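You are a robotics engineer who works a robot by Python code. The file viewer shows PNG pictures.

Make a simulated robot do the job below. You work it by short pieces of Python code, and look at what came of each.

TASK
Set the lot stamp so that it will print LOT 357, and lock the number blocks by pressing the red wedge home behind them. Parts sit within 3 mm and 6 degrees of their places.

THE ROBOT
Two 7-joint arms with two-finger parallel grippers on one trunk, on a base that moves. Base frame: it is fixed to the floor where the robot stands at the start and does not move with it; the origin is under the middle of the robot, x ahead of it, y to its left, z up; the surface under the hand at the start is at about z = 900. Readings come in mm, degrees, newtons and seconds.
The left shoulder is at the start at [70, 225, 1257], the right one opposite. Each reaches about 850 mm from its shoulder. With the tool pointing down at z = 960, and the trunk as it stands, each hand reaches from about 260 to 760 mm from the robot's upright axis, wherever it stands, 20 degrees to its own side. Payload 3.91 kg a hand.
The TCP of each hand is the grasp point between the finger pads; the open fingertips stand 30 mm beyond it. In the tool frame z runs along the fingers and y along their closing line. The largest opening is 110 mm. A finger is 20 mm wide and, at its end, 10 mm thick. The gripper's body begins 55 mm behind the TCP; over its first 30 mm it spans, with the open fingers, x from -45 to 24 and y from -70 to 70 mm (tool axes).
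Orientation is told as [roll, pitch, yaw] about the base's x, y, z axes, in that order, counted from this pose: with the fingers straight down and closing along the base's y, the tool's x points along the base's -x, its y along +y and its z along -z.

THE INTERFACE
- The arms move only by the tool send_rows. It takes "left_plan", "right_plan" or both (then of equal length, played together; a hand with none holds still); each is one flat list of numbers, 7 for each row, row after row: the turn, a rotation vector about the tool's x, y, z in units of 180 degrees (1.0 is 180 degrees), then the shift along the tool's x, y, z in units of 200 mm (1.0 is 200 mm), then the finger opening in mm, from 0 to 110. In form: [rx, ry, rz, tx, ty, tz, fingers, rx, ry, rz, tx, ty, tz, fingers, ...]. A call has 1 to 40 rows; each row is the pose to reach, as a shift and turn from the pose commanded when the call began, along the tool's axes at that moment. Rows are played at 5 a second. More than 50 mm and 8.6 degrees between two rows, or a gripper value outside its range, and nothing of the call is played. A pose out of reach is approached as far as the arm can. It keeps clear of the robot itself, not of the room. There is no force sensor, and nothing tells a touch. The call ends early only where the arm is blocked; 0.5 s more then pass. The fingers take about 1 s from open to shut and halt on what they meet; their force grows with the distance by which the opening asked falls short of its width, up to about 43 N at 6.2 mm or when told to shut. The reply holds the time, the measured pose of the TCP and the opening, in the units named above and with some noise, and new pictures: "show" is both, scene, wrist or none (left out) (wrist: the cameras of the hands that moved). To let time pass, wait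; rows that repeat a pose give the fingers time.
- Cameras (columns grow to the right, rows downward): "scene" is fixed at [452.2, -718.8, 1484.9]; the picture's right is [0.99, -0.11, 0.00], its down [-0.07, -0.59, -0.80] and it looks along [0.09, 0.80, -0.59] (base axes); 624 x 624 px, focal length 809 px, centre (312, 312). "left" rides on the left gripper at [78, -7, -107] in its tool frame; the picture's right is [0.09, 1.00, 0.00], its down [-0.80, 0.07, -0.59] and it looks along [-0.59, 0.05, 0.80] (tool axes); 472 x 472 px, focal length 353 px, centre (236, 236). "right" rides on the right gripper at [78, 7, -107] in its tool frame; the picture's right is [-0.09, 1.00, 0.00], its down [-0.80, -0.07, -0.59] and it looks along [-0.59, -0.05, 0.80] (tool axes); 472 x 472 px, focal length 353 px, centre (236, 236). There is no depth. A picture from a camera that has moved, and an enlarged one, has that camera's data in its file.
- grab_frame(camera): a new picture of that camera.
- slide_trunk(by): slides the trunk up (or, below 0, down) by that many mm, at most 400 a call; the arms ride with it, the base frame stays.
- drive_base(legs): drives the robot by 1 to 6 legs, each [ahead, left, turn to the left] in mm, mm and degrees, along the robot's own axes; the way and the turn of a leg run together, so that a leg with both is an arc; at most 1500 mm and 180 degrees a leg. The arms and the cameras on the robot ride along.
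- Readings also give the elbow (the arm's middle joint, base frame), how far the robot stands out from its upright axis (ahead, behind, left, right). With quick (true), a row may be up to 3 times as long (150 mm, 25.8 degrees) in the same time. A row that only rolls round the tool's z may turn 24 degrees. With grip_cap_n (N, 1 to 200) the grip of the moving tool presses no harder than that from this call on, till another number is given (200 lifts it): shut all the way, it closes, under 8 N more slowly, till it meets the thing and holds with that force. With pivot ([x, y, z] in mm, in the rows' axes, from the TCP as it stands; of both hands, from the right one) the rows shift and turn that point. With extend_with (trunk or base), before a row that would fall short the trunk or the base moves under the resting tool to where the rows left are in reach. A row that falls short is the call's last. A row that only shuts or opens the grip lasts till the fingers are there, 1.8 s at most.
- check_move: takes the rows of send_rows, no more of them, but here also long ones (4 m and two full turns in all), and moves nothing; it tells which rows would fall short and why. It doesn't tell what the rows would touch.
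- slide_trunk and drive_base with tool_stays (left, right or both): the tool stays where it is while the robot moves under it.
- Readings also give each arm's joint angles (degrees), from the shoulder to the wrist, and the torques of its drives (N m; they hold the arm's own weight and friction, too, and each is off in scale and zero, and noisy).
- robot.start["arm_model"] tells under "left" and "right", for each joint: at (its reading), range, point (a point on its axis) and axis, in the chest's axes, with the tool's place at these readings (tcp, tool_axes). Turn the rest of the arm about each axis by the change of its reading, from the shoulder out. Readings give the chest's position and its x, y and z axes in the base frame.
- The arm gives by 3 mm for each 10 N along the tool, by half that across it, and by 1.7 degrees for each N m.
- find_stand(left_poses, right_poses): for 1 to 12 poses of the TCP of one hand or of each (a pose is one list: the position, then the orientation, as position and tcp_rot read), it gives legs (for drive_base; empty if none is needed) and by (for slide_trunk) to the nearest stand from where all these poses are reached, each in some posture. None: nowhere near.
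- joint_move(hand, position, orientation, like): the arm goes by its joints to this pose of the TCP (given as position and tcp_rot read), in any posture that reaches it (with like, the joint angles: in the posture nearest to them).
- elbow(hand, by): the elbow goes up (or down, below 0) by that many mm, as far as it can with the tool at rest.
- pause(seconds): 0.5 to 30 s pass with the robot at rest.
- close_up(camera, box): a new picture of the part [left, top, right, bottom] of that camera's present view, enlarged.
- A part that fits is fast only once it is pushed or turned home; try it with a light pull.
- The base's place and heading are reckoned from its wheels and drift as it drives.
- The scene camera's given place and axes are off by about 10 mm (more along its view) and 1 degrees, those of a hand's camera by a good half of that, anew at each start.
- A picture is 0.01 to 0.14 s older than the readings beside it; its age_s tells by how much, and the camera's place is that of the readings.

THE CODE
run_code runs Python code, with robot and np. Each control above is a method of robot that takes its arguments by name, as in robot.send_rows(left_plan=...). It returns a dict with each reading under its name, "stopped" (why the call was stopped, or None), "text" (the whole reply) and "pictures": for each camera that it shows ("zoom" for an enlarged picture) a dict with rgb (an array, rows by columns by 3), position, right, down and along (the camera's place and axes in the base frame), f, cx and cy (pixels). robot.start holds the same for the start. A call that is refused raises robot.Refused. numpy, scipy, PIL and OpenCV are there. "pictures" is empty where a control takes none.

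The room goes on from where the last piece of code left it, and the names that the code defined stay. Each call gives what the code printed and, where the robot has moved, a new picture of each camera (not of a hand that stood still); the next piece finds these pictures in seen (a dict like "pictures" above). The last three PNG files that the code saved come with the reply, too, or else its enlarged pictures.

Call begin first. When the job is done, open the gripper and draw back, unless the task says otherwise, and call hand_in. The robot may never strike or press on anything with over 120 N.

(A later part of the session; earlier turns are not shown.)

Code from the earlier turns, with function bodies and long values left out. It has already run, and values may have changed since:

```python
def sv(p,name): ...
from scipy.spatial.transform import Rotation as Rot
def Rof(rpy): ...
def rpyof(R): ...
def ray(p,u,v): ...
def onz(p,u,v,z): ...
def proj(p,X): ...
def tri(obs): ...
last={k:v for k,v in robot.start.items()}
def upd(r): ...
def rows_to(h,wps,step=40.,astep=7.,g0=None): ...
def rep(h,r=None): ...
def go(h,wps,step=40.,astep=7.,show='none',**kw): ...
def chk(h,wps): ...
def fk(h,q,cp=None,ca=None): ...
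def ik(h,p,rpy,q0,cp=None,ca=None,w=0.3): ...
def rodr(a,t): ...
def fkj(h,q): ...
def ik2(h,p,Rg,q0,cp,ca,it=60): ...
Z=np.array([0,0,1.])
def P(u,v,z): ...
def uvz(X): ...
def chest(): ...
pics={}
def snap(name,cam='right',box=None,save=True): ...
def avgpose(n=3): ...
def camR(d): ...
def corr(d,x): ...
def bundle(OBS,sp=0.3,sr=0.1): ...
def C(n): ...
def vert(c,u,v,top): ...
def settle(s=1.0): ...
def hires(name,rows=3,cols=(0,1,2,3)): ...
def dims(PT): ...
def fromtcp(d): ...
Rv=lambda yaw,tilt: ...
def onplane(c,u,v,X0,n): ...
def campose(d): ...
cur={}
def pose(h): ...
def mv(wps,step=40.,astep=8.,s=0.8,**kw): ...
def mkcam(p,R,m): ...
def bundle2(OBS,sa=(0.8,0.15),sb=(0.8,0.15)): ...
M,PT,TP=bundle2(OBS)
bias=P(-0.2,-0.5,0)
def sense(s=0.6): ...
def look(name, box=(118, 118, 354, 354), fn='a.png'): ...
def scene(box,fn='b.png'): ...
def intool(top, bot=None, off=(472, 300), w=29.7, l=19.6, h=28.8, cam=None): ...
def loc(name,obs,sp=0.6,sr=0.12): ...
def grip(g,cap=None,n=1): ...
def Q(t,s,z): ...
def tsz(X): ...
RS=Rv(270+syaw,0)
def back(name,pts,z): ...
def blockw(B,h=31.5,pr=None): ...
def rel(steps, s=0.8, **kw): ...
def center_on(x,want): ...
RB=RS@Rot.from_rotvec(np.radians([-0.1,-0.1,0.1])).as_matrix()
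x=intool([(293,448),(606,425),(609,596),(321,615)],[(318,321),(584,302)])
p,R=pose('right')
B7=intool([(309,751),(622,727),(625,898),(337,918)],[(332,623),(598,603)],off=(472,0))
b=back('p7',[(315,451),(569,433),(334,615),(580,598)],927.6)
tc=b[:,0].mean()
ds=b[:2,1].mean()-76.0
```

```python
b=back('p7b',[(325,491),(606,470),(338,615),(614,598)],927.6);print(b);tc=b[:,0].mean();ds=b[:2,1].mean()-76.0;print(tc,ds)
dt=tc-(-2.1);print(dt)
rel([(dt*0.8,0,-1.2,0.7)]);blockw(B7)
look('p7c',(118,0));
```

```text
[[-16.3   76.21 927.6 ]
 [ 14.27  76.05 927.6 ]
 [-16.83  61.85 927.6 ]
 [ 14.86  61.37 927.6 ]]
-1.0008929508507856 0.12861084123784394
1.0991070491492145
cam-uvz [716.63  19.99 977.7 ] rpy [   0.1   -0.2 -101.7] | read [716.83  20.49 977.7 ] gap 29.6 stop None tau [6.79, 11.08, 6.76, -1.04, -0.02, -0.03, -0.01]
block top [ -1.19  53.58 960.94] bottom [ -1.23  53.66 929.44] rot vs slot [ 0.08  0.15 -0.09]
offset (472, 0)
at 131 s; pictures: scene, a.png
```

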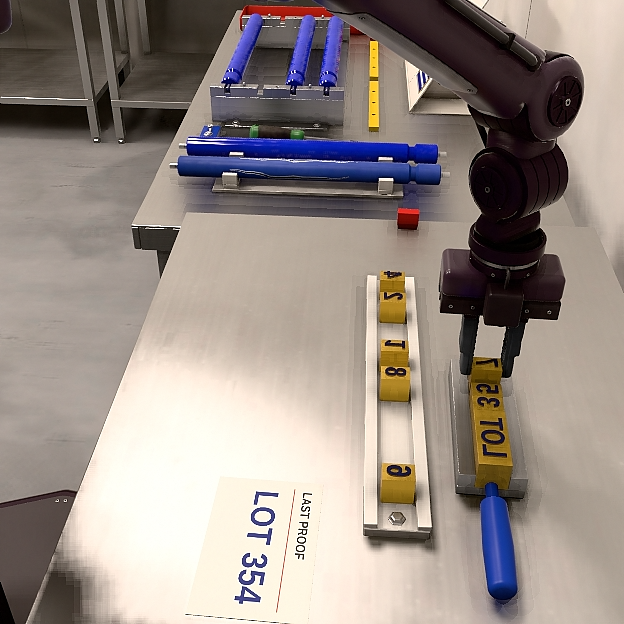

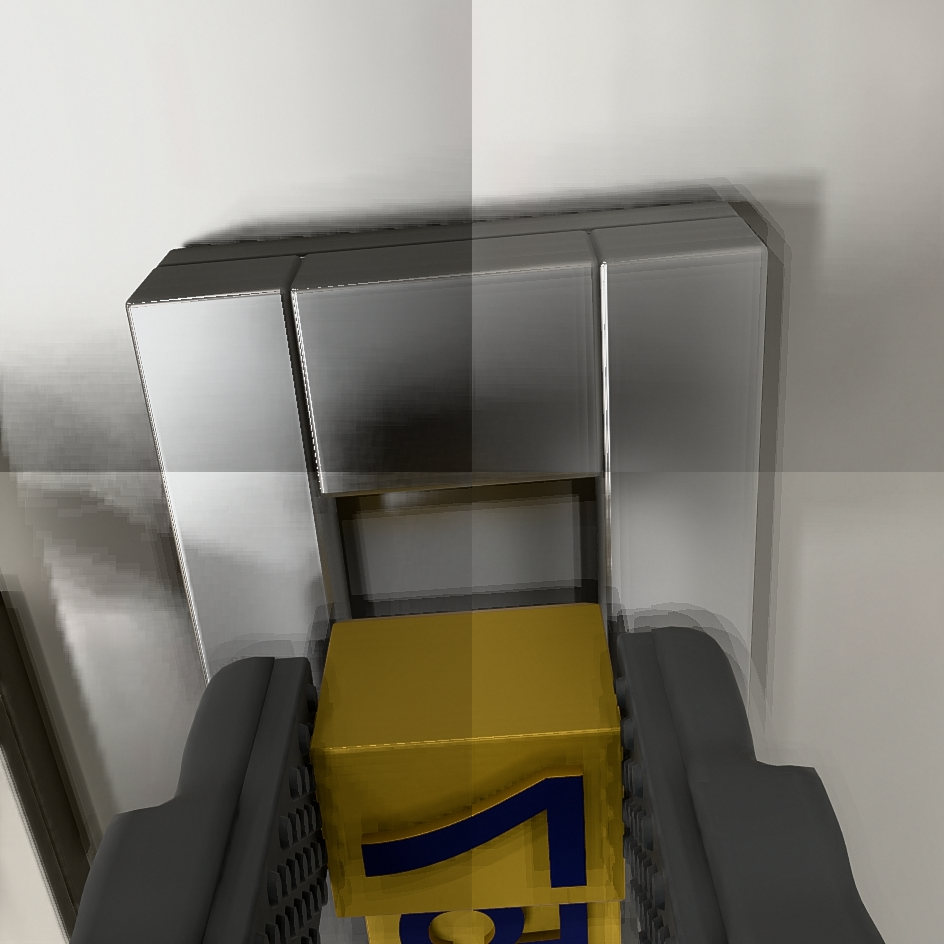

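```python
rel([(0.3,0,-1,1.0),(0.3,0,-9,1.5),(0.3,0,-16.0,1.5)]);blockw(B7)
look('p7d',(118,75));scene([440,345,540,445]);
```

```text
cam-uvz [717.95  20.02 961.6 ] rpy [   0.    -0.2 -101.7] | read [718.15  20.52 961.6 ] gap 29.6 stop None tau [7.56, 10.78, 6.74, -1.62, 0.15, -0.14, 0.0]
block top [  0.1   53.64 944.84] bottom [ -0.    53.72 913.34] rot vs slot [ 0.18  0.15 -0.09]
offset (472, 300)
at 135 s; pictures: scene, right, a.png, b.png
```

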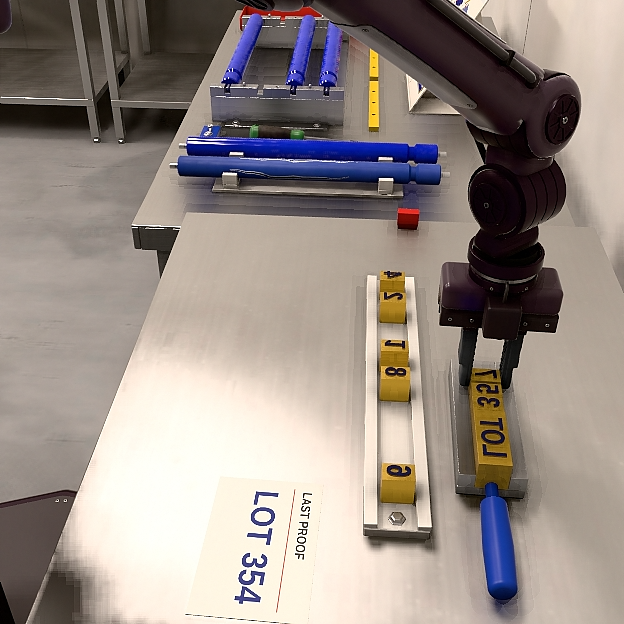

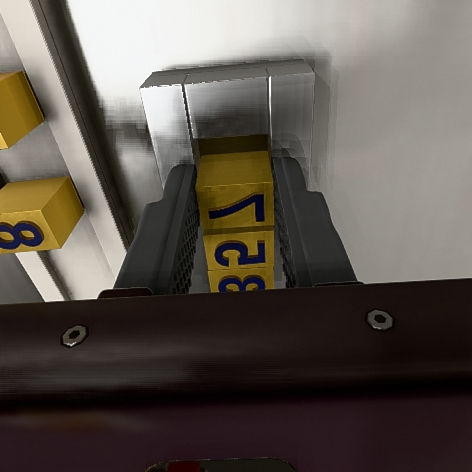

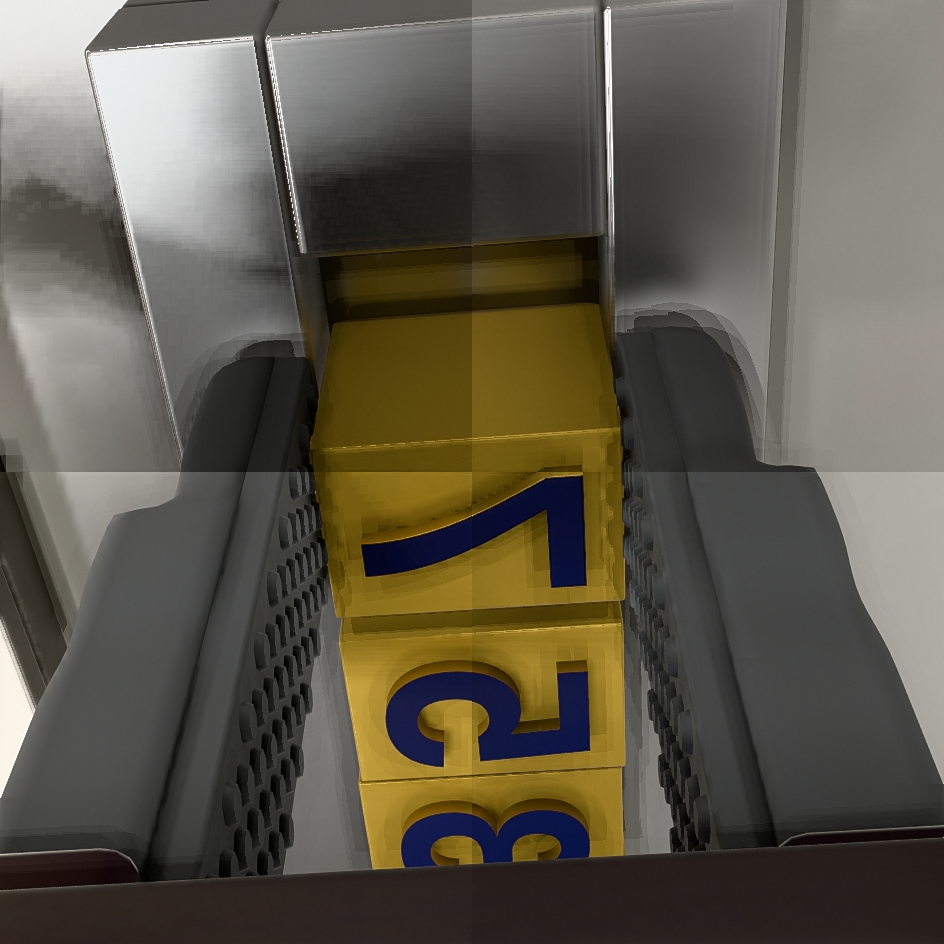

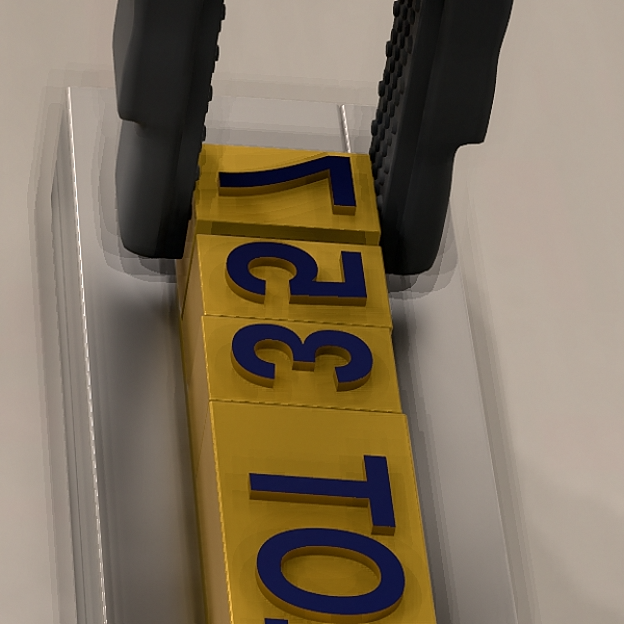

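```python
rel([(-0.1,-4.3,-0.2,1.0),(-0.1,-4.3,-1.2,1.0)]);blockw(B7)
look('p7e',(118,75));scene([440,345,540,445]);
```

```text
cam-uvz [718.18  17.52 961.6 ] rpy [   0.1   -0.1 -101.6] | read [718.38  18.02 961.6 ] gap 29.6 stop None tau [4.93, 10.93, 4.63, -1.88, -0.57, -0.2, -0.01]
block top [  0.44  51.18 944.84] bottom [  0.4   51.32 913.34] rot vs slot [ 0.08  0.25 -0.19]
offset (472, 300)
at 137 s; pictures: scene, right, a.png, b.png
```

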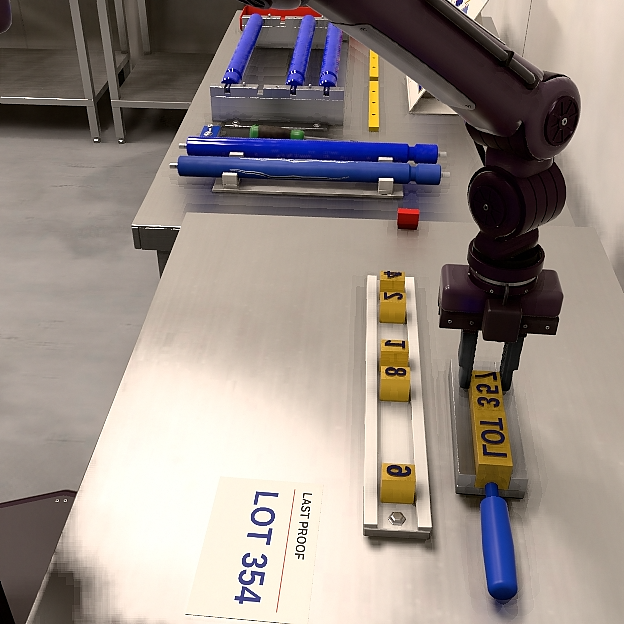

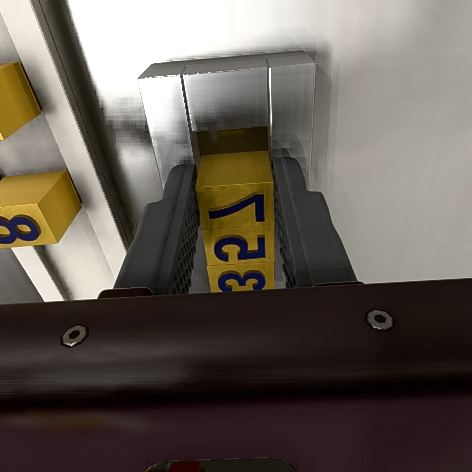

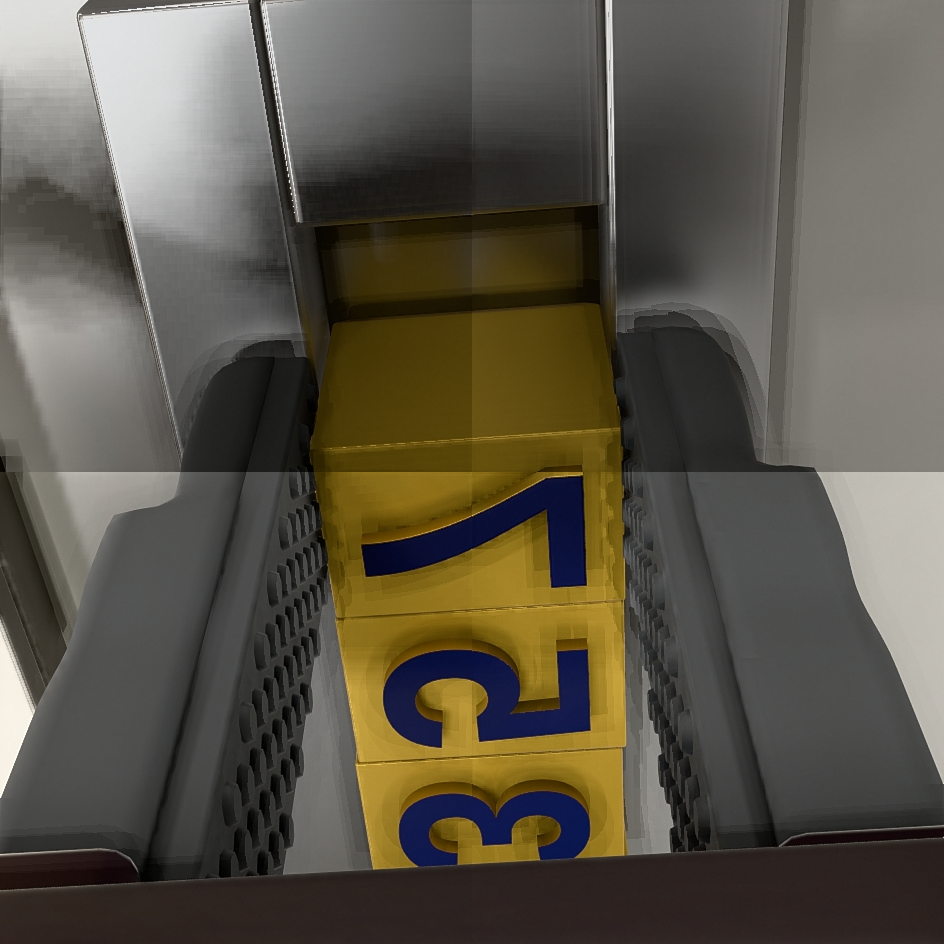

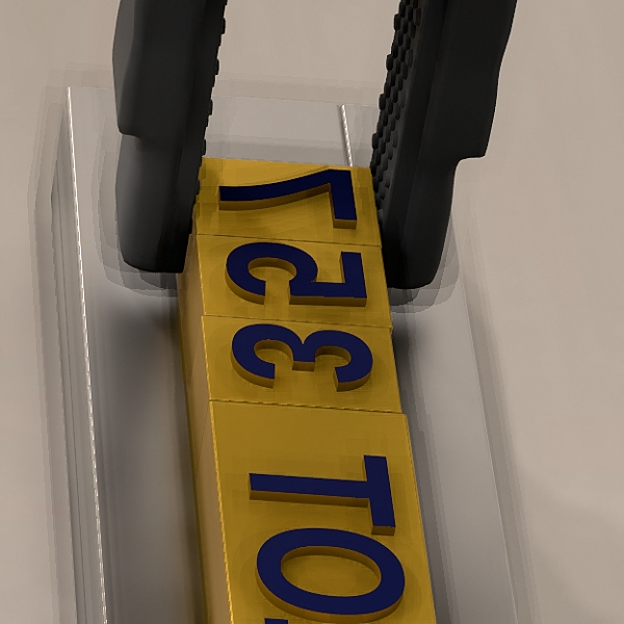

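```python
rel([(0,0.4,0.2,1.0)])
grip(50,None,2)
rel([(0,0,10,4),(0,0,45,20)]);
mv([(Q(0,10,1000),RS,70,20)]);
look('gap',(118,0));scene([440,345,540,445]);
```

```text
cam-uvz [718.28  17.54 961.6 ] rpy [   0.    -0.1 -101.7] | read [718.48  18.04 961.6 ] gap 29.6 stop None tau [5.27, 11.48, 4.78, -2.17, -0.24, -0.47, -0.02]
gap 49.4 None read [719.19  16.33 959.2 ] [-0.2, -0.2, -101.5]
cam-uvz [ 717.55   17.1  1002.8 ] rpy [  -0.2   -0.2 -101.5] | read [ 717.75   17.6  1002.8 ] gap 49.4 stop None tau [5.85, 9.67, 6.7, -1.37, -0.04, 0.03, -0.04]
cam-uvz [ 715.6   -27.72 1001.1 ] rpy [   0.1    0.3 -101.7] | read [ 715.8   -27.22 1001.1 ] gap 69.3 stop None tau [4.87, 11.17, 6.5, -1.75, -0.06, 0.03, -0.06]
offset (472, 0)
at 144 s; pictures: scene, right, a.png, b.png
```

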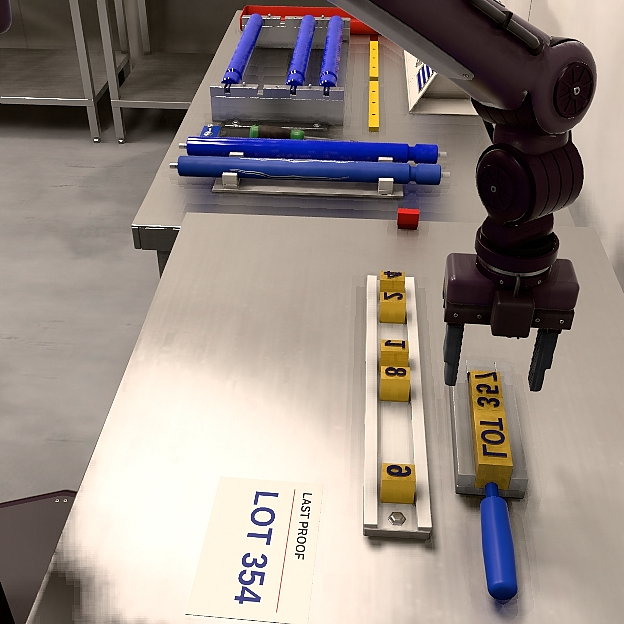

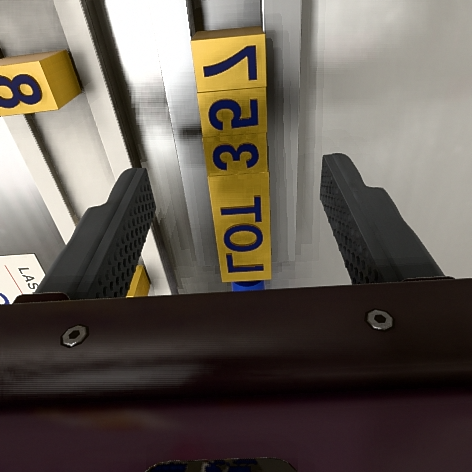

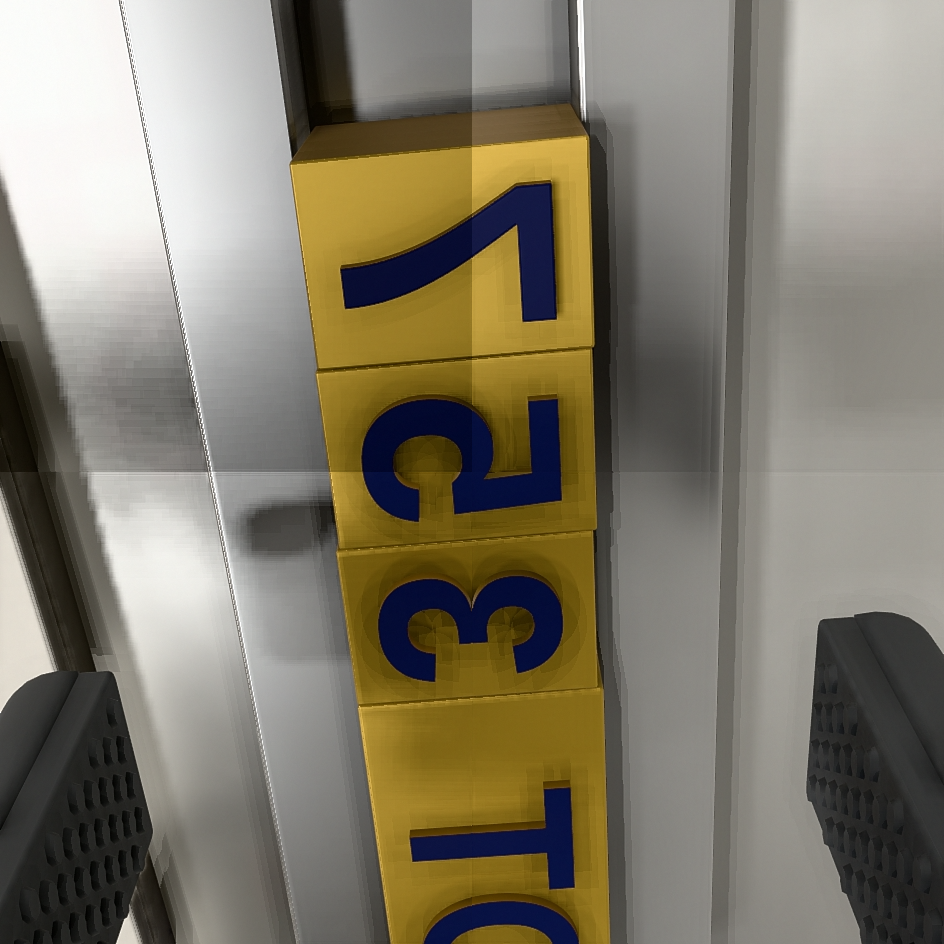

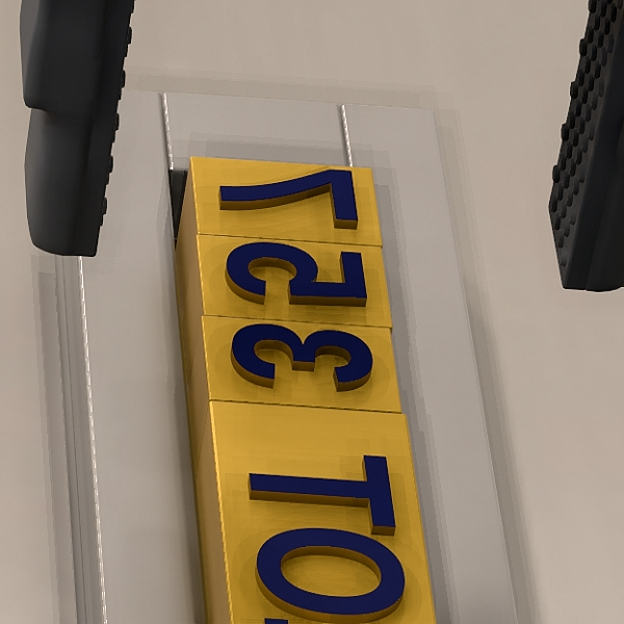

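```python
print(back('gap',[(290,165),(588,137),(358,706),(602,688)],943.8))
Wc=np.mean([PT['W'+k] for k in 'abcd'],0);print(uvz(Wc))
RW=Rv(258.0,0);Wt=Wc+RW@[4.5,0,0];Wt[2]=0
mv([(Q(0,60,1025),RS,70,30),(Wt+Z*1015,RW,60,35),(Wt+Z*978,RW,60,10)]);print(last['right_joint angles'])
look('gw',(118,75));
```

```text
[[-14.81  59.7  943.8 ]
 [ 14.92  59.79 943.8 ]
 [-15.57  -0.03 943.8 ]
 [ 14.84  -0.   943.8 ]]
[650.12 390.67 928.  ]
cam-uvz [650.68 394.63 979.1 ] rpy [   0.1    0.2 -102.2] | read [650.88 395.13 979.1 ] gap 59.4 stop None tau [18.41, 2.67, 6.41, 0.73, -0.03, -0.01, -0.09]
[72.1, 42.4, -90.3, 63.1, -72.6, -6.3, -107.4]
offset (472, 300)
at 149 s; pictures: scene, right, a.png
```

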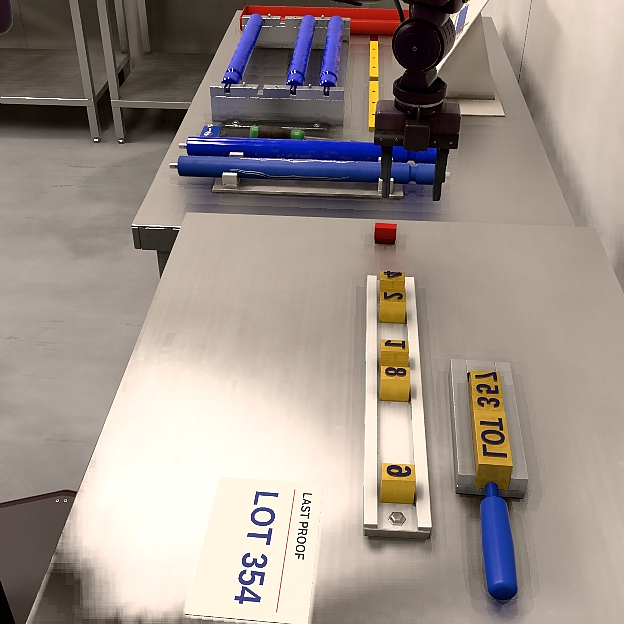

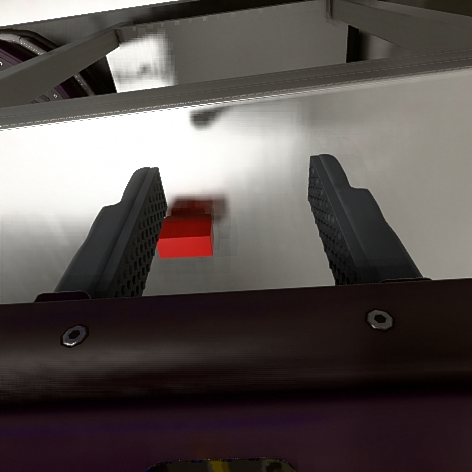

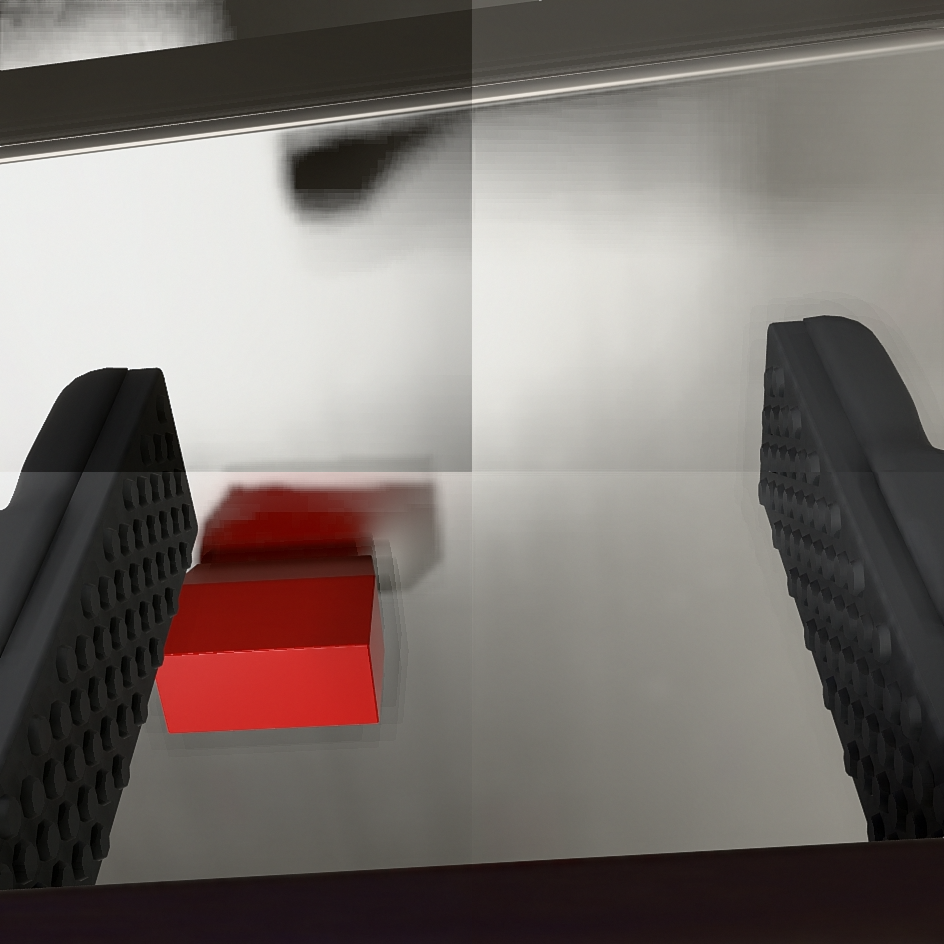

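```python
def backu(name,pts,z):
    d=pics[name];p,R=d['tcp'];c=mkcam(p+bias,R,M)
    return np.array([uvz(onz(c,*(np.array(q)+d.get('off',(0,0))),z)) for q in pts])
b=backu('gw',[(168,733),(369,644),(379,722)],928);print(b)
print('centre',(b[0]+b[1])/2,'ang',np.degrees(np.arctan2(*(b[2]-b[0])[[1,0]])))
settle(3.0)
look('gw2',(118,75));scene([350,185,450,285]);
```

```text
[[601.52 341.23 928.  ]
 [632.2  353.31 928.  ]
 [631.44 339.69 928.  ]]
centre [616.86 347.27 928.  ] ang -2.939080987988859
offset (472, 300)
at 152 s; pictures: scene, a.png, b.png
```

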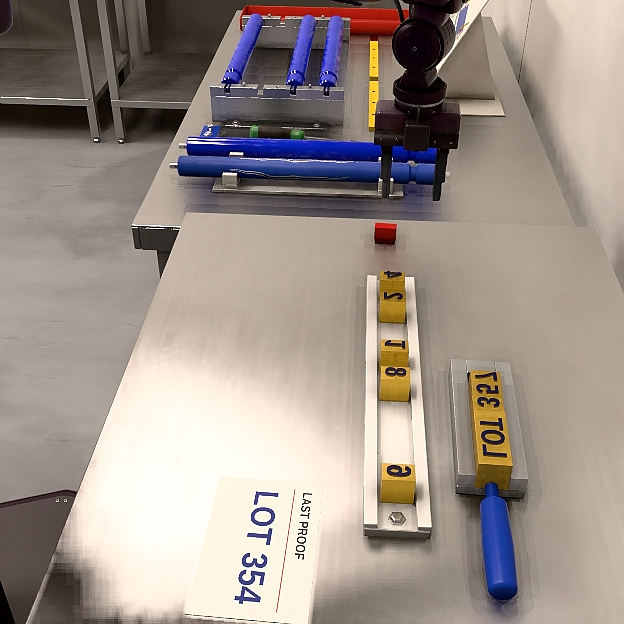

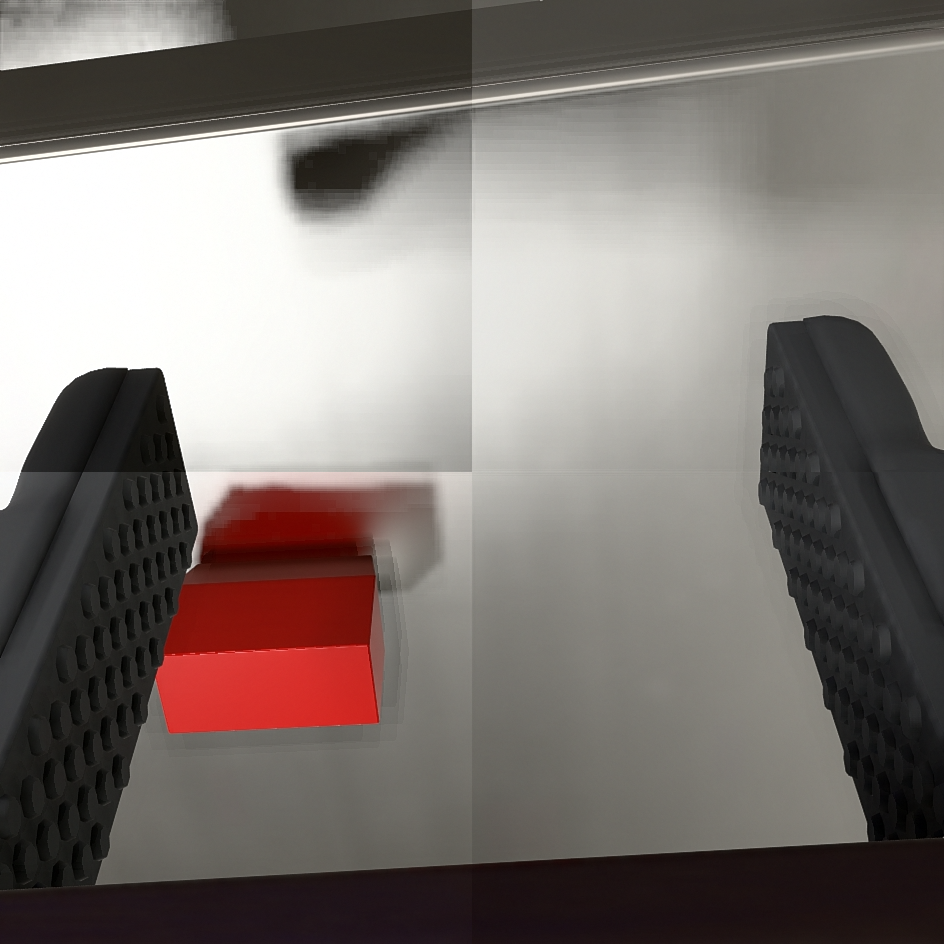

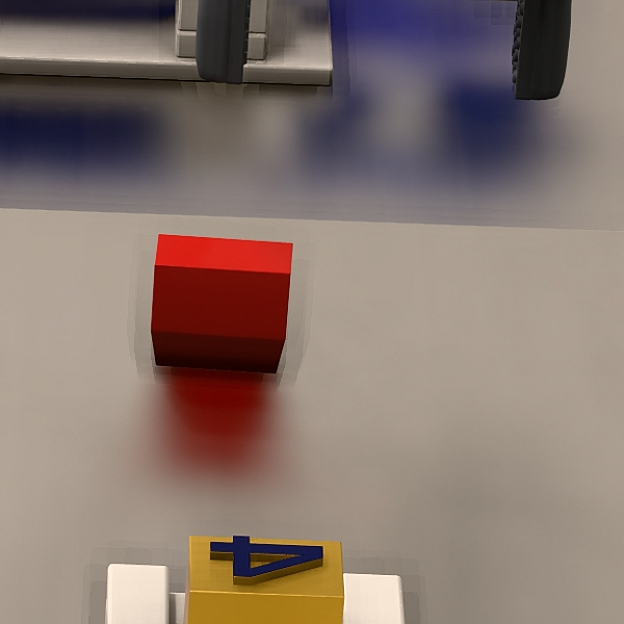

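```python
RW=Rv(257.1,0);Wt=P(616.9,347.3,0)+RW@[4.5,0,0];Wt[2]=0
mv([(Wt+Z*982,RW,60,15),(Wt+Z*968,RW,60,6)]);print(last['right_joint angles'])
look('gw3',(118,75));
```

```text
cam-uvz [618.14 351.11 967.6 ] rpy [   0.2    0.1 -102.7] | read [618.34 351.61 967.6 ] gap 59.4 stop None tau [16.01, 3.39, 7.35, 1.12, -0.02, 0.04, -0.02]
[68.0, 51.8, -89.4, 78.9, -70.6, -10.2, -101.3]
offset (472, 300)
at 154 s; pictures: scene, right, a.png
```

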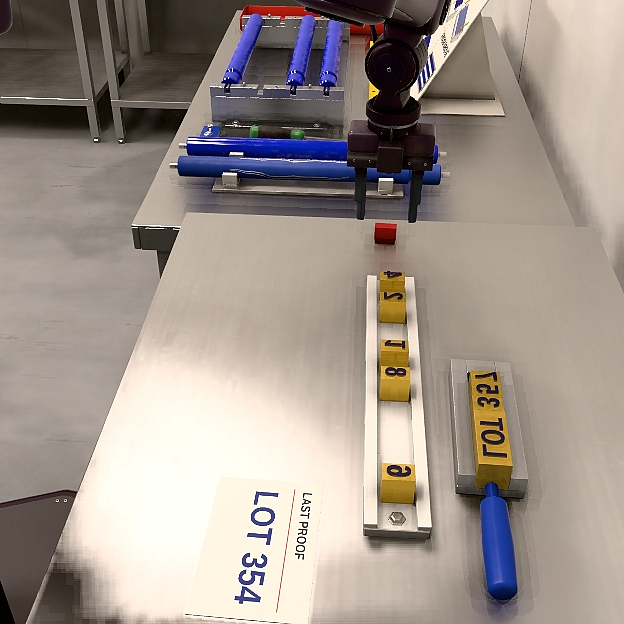

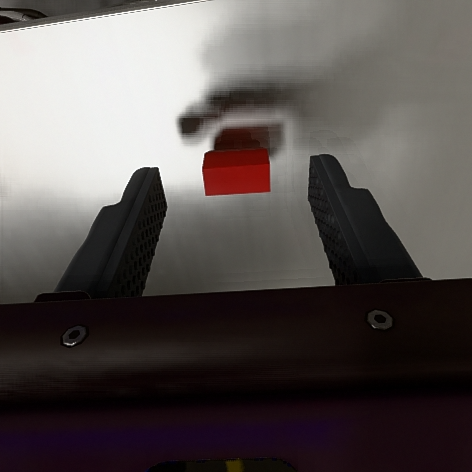

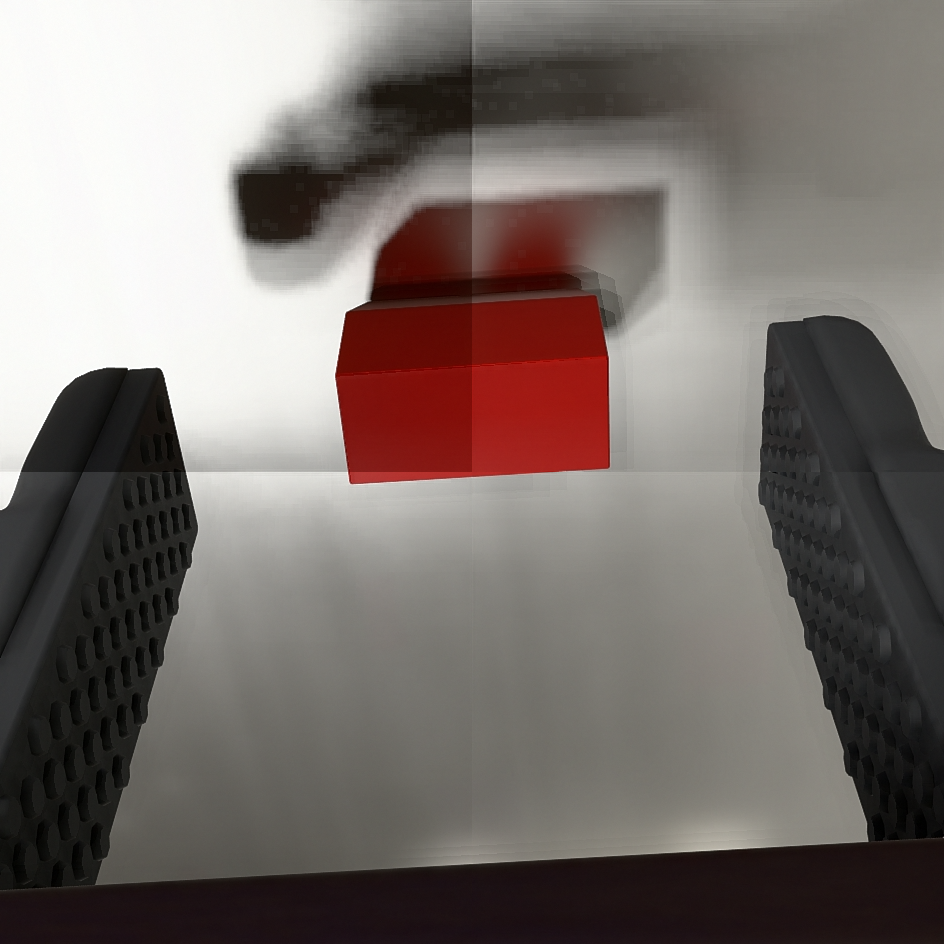

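```python
x=intool([(335,377),(608,356),(610,468),(351,484)],[(346,313),(596,295)],w=29.7,l=13.65,h=17.0)
print(backu('gw3',[(335,377),(608,356),(610,468),(351,484)],928))
p,R=pose('right');Wc=p+R@x[:3];print(uvz(Wc));Wc[2]=928
RW=Rv(257.3-x[5],0)
mv([(Wc-RW@[-4.5,0,32],RW,60,3),(Wc-RW@[-4.5,0,20.5],RW,60,3)]);
look('gw4',(118,75));
```

```text
block top centre in tool [-3.97  0.32 39.17] rot [ 0.08 -0.14  0.12] res [ 0.2 -0.8 -0.3  0.8 -0.  -0.7 -0.   0.9 -0.   0.1  0.2 -0.2  0.1 -0.1]
[[603.82 354.47 928.  ]
 [633.64 353.16 928.  ]
 [632.93 339.3  928.  ]
 [603.2  341.   928.  ]]
[618.41 347.2  928.43]
cam-uvz [618.36 353.29 948.8 ] rpy [  -0.3   -0.3 -102.6] | read [618.56 353.79 948.8 ] gap 59.4 stop None tau [16.36, 3.21, 6.78, 1.04, -0.03, 0.06, -0.04]
offset (472, 300)
at 157 s; pictures: scene, right, a.png
```

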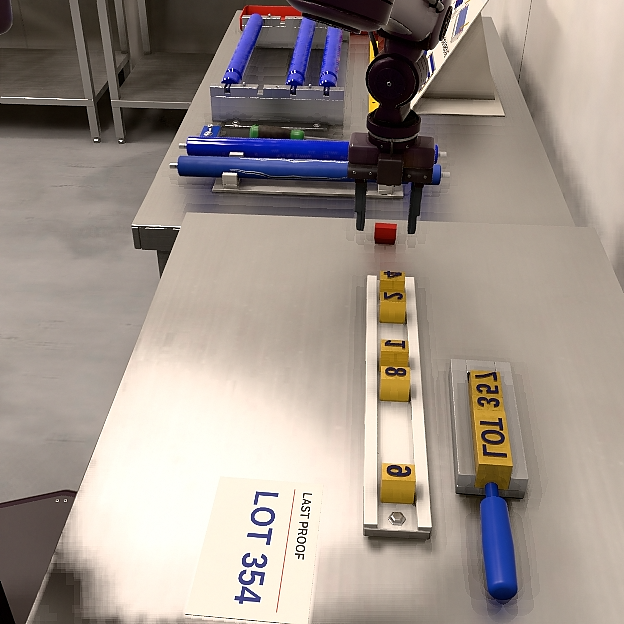

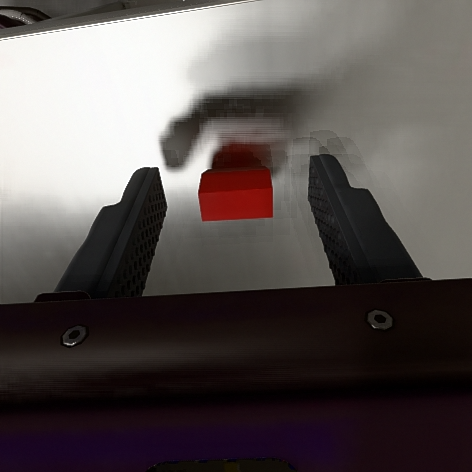

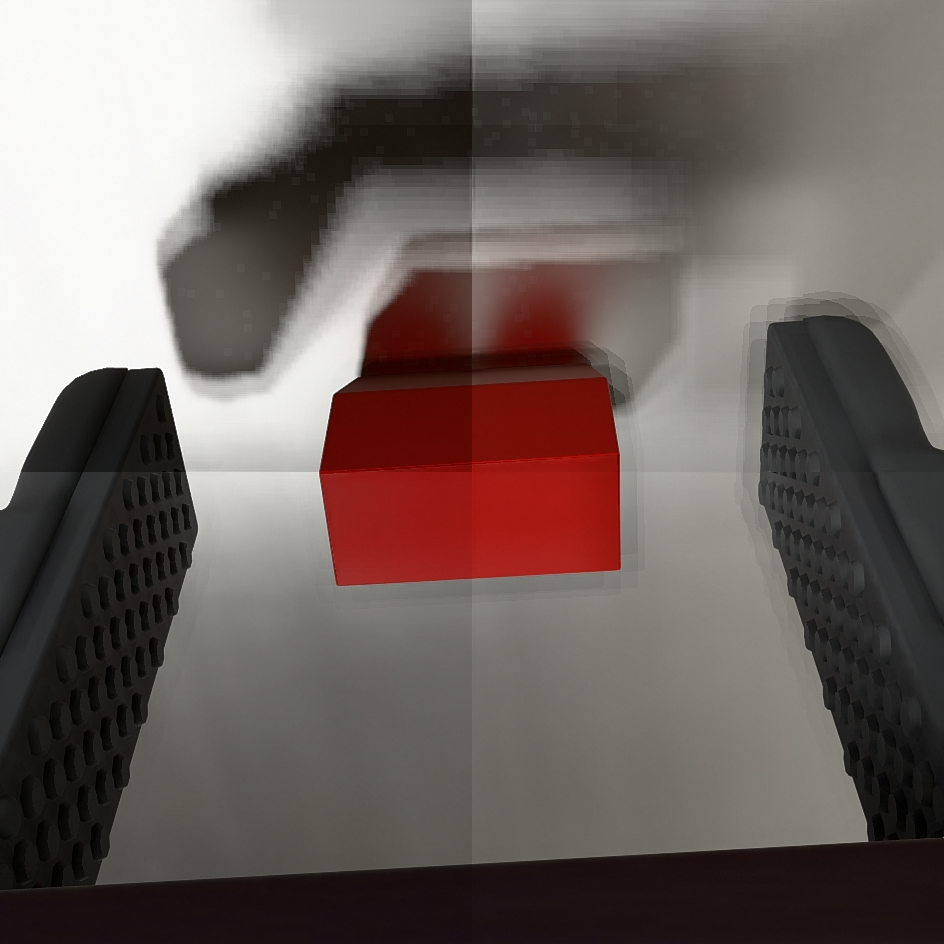

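```python
x=intool([(319,473),(619,453),(621,570),(337,586)],[(333,395),(606,377)],w=29.7,l=13.65,h=17.0)
p,R=pose('right');mv([(p+R@(x[:3]-[-4.5,0,20.3]),R@Rot.from_rotvec([0,0,np.radians(x[5])]).as_matrix(),None,1)])
grip(0,22,3)
p,R=pose('right')
mv([(p+Z*10,R,None,4),(p+Z*30,R,None,10)]);
look('gw5',(118,75));scene([350,170,450,270]);
```

```text
block top centre in tool [-5.44 -0.07 20.54] rot [-0.19 -0.13  0.24] res [ 0.  -0.3  0.2  0.5 -0.3 -0.7 -0.1  0.4 -0.1  0.1  0.2 -0.  -0.2 -0.1]
cam-uvz [617.3  352.39 948.4 ] rpy [  -0.4   -0.4 -103.1] | read [617.5  352.89 948.4 ] gap 59.4 stop None tau [16.04, 3.1, 6.95, 1.06, -0.08, 0.01, -0.02]
gap 29.0 None read [617.19 352.94 948.1 ] [-0.3, -0.5, -103.1]
cam-uvz [618.75 352.24 977.7 ] rpy [  -0.3   -0.5 -103.1] | read [618.95 352.74 977.7 ] gap 29.0 stop None tau [16.05, 2.68, 7.29, 0.99, -0.06, 0.04, -0.04]
offset (472, 300)
at 164 s; pictures: scene, right, a.png, b.png
```

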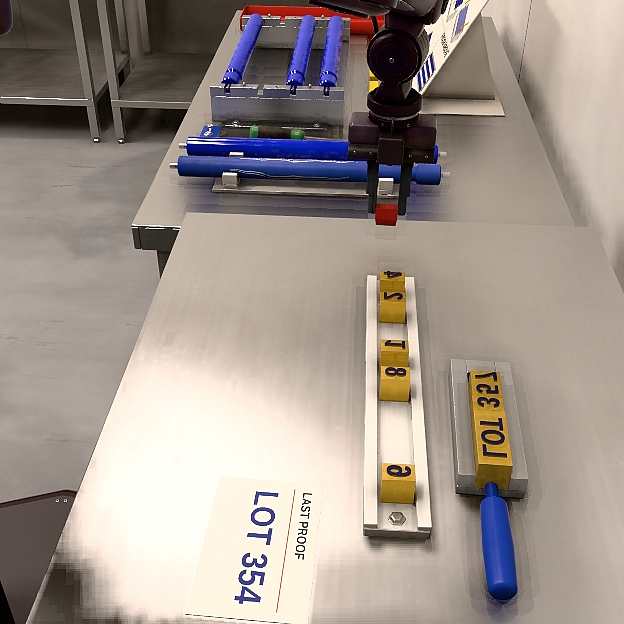

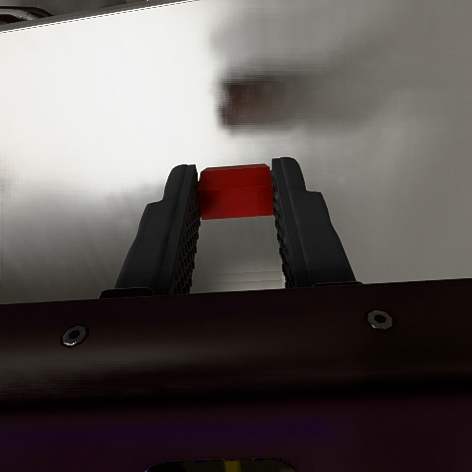

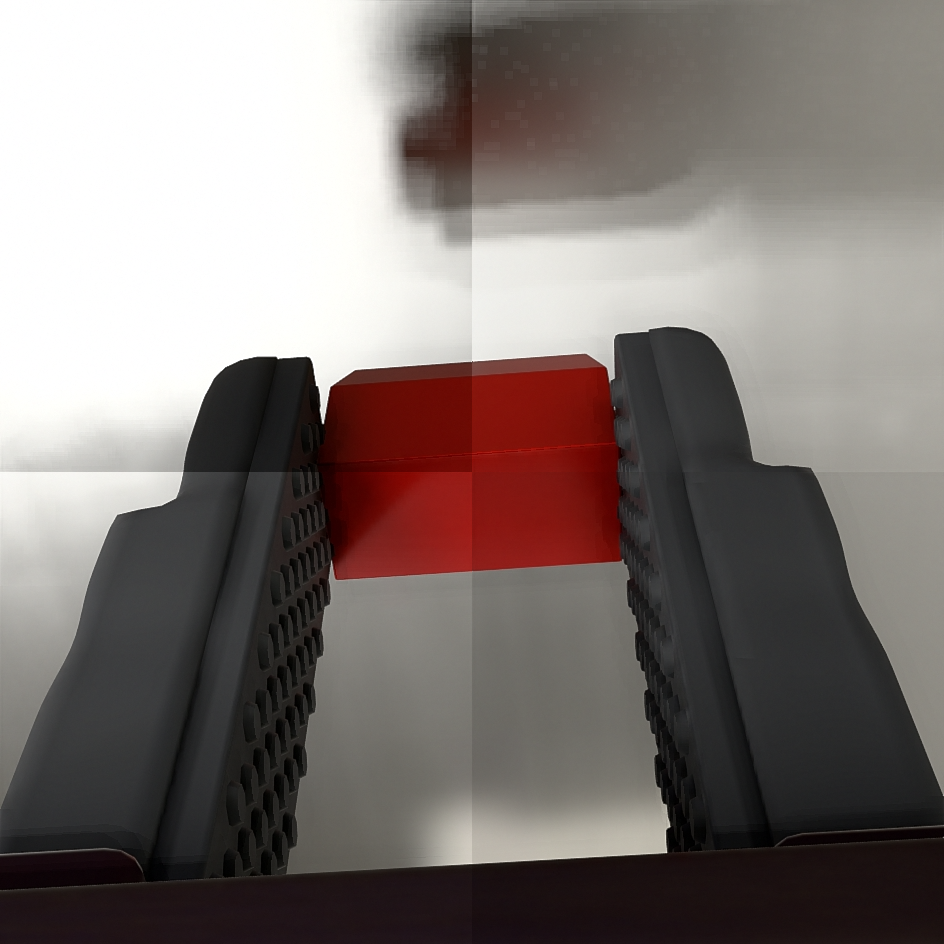

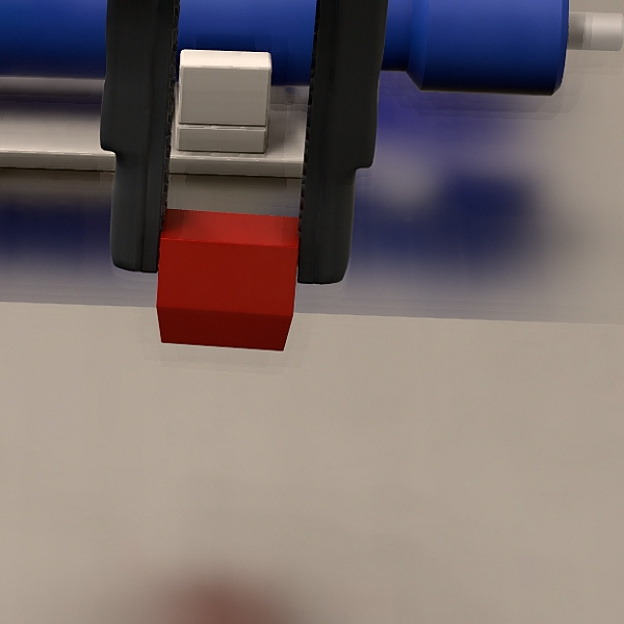

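```python
BW=intool([(319,465),(619,443),(621,561),(336,580)],[(331,387),(605,368)],w=29.7,l=13.65,h=17.0)
RWs=RS@Rot.from_rotvec(np.radians(-BW[3:]*[1,0.5,1])).as_matrix()
p,R=pose('right')
mv([(p+Z*45,R,None,15),(Q(0,72.5,1020),RWs,None,30)]);
mv([(Q(0,72.5,997),RWs,None,8)]);blockw(BW,27.5)
look('pw',(118,40));scene([440,310,540,410]);
```

```text
block top centre in tool [-4.49 -0.01 20.61] rot [ 0.32 -0.1   0.17] res [-0.8 -0.2  0.4  0.8  0.1 -0.5  0.4 -0.6 -0.1  0.6  0.  -0.   0.3 -0.1]
cam-uvz [ 716.89   34.66 1020.4 ] rpy [   0.5    0.2 -101.5] | read [ 717.09   35.16 1020.4 ] gap 29.0 stop None tau [6.4, 6.78, 6.9, -0.58, -0.06, 0.03, -0.01]
cam-uvz [718.7   34.16 995.5 ] rpy [   0.3    0.  -101.4] | read [718.9   34.66 995.5 ] gap 29.0 stop None tau [6.41, 8.03, 6.85, -0.64, -0.03, 0.07, -0.04]
block top [  0.56  67.04 974.89] bottom [  0.55  67.   947.39] rot vs slot [ 0.02 -0.1  -0.07]
offset (472, 160)
at 170 s; pictures: scene, right, a.png, b.png
```

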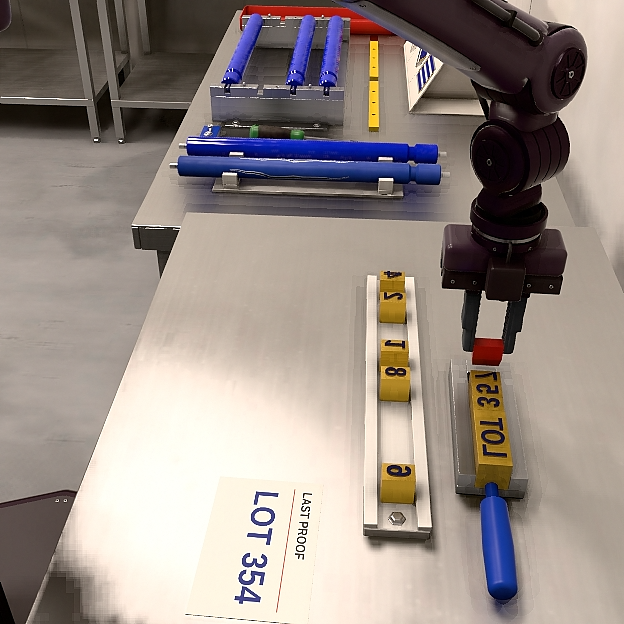

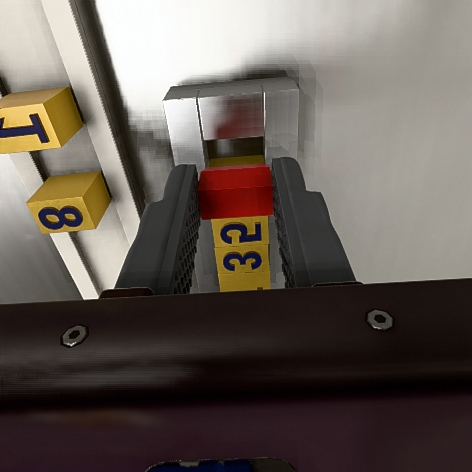

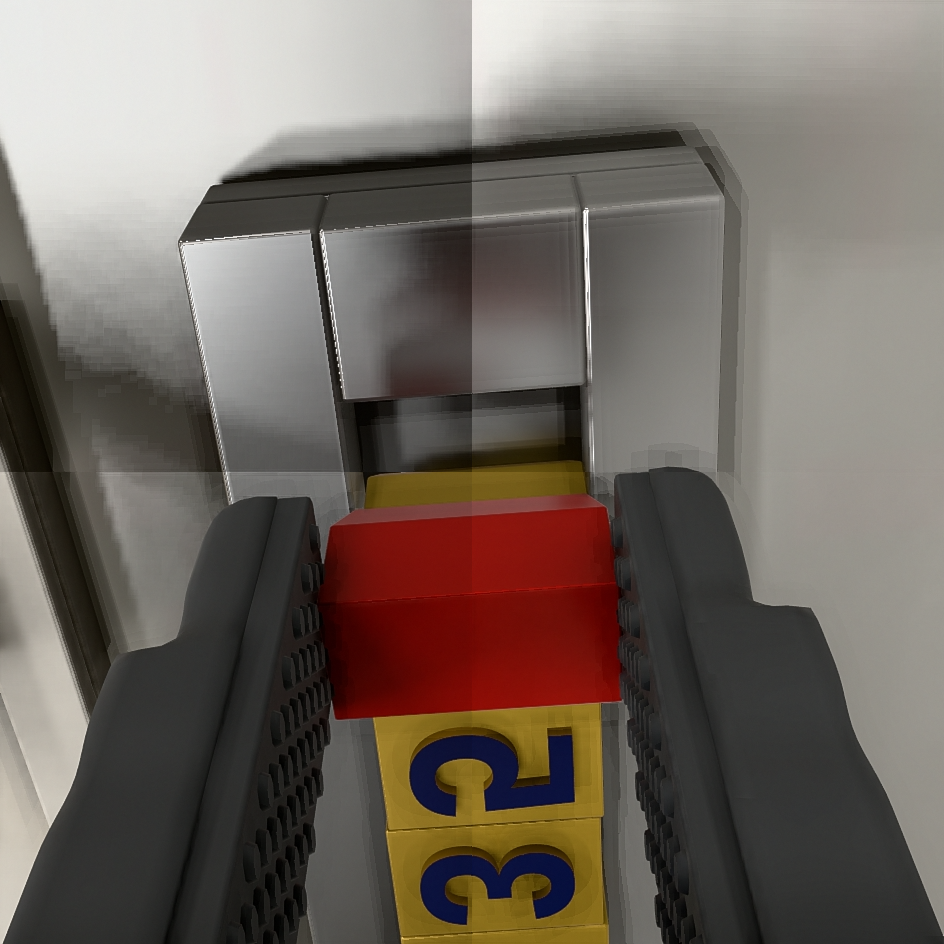

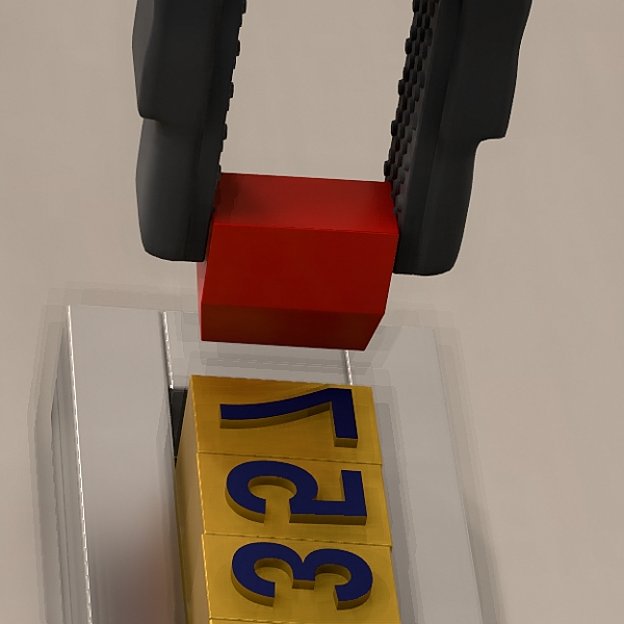

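```python
b=back('pw',[(340,402),(585,385),(353,507),(591,493)],927.6);print(b);tc=b[:,0].mean();ds=b[:2,1].mean()-76.0;print(tc,ds)
print(back('pw',[(386,832),(603,817)],943.8))
rel([(tc-0.55,68.4+ds-67.0,-1,1.0),(tc-0.55,68.4+ds-67.0,-17.5,3.0)]);blockw(BW,27.5)
look('pw2',(118,40));scene([440,330,540,430]);
```

```text
[[-15.09  76.14 927.6 ]
 [ 15.45  76.   927.6 ]
 [-15.23  61.88 927.6 ]
 [ 15.85  61.47 927.6 ]]
0.24474921742016553 0.07190309822880181
[[-14.78  20.35 943.8 ]
 [ 15.35  20.62 943.8 ]]
cam-uvz [717.64  37.33 978.2 ] rpy [   0.3    0.1 -101.4] | read [717.84  37.83 978.2 ] gap 29.0 stop None tau [7.0, 8.34, 6.4, -1.06, -0.03, 0.03, 0.01]
block top [ -0.59  70.21 957.58] bottom [ -0.6   70.21 930.08] rot vs slot [ 0.02  0.   -0.07]
offset (472, 160)
at 173 s; pictures: scene, right, a.png, b.png
```

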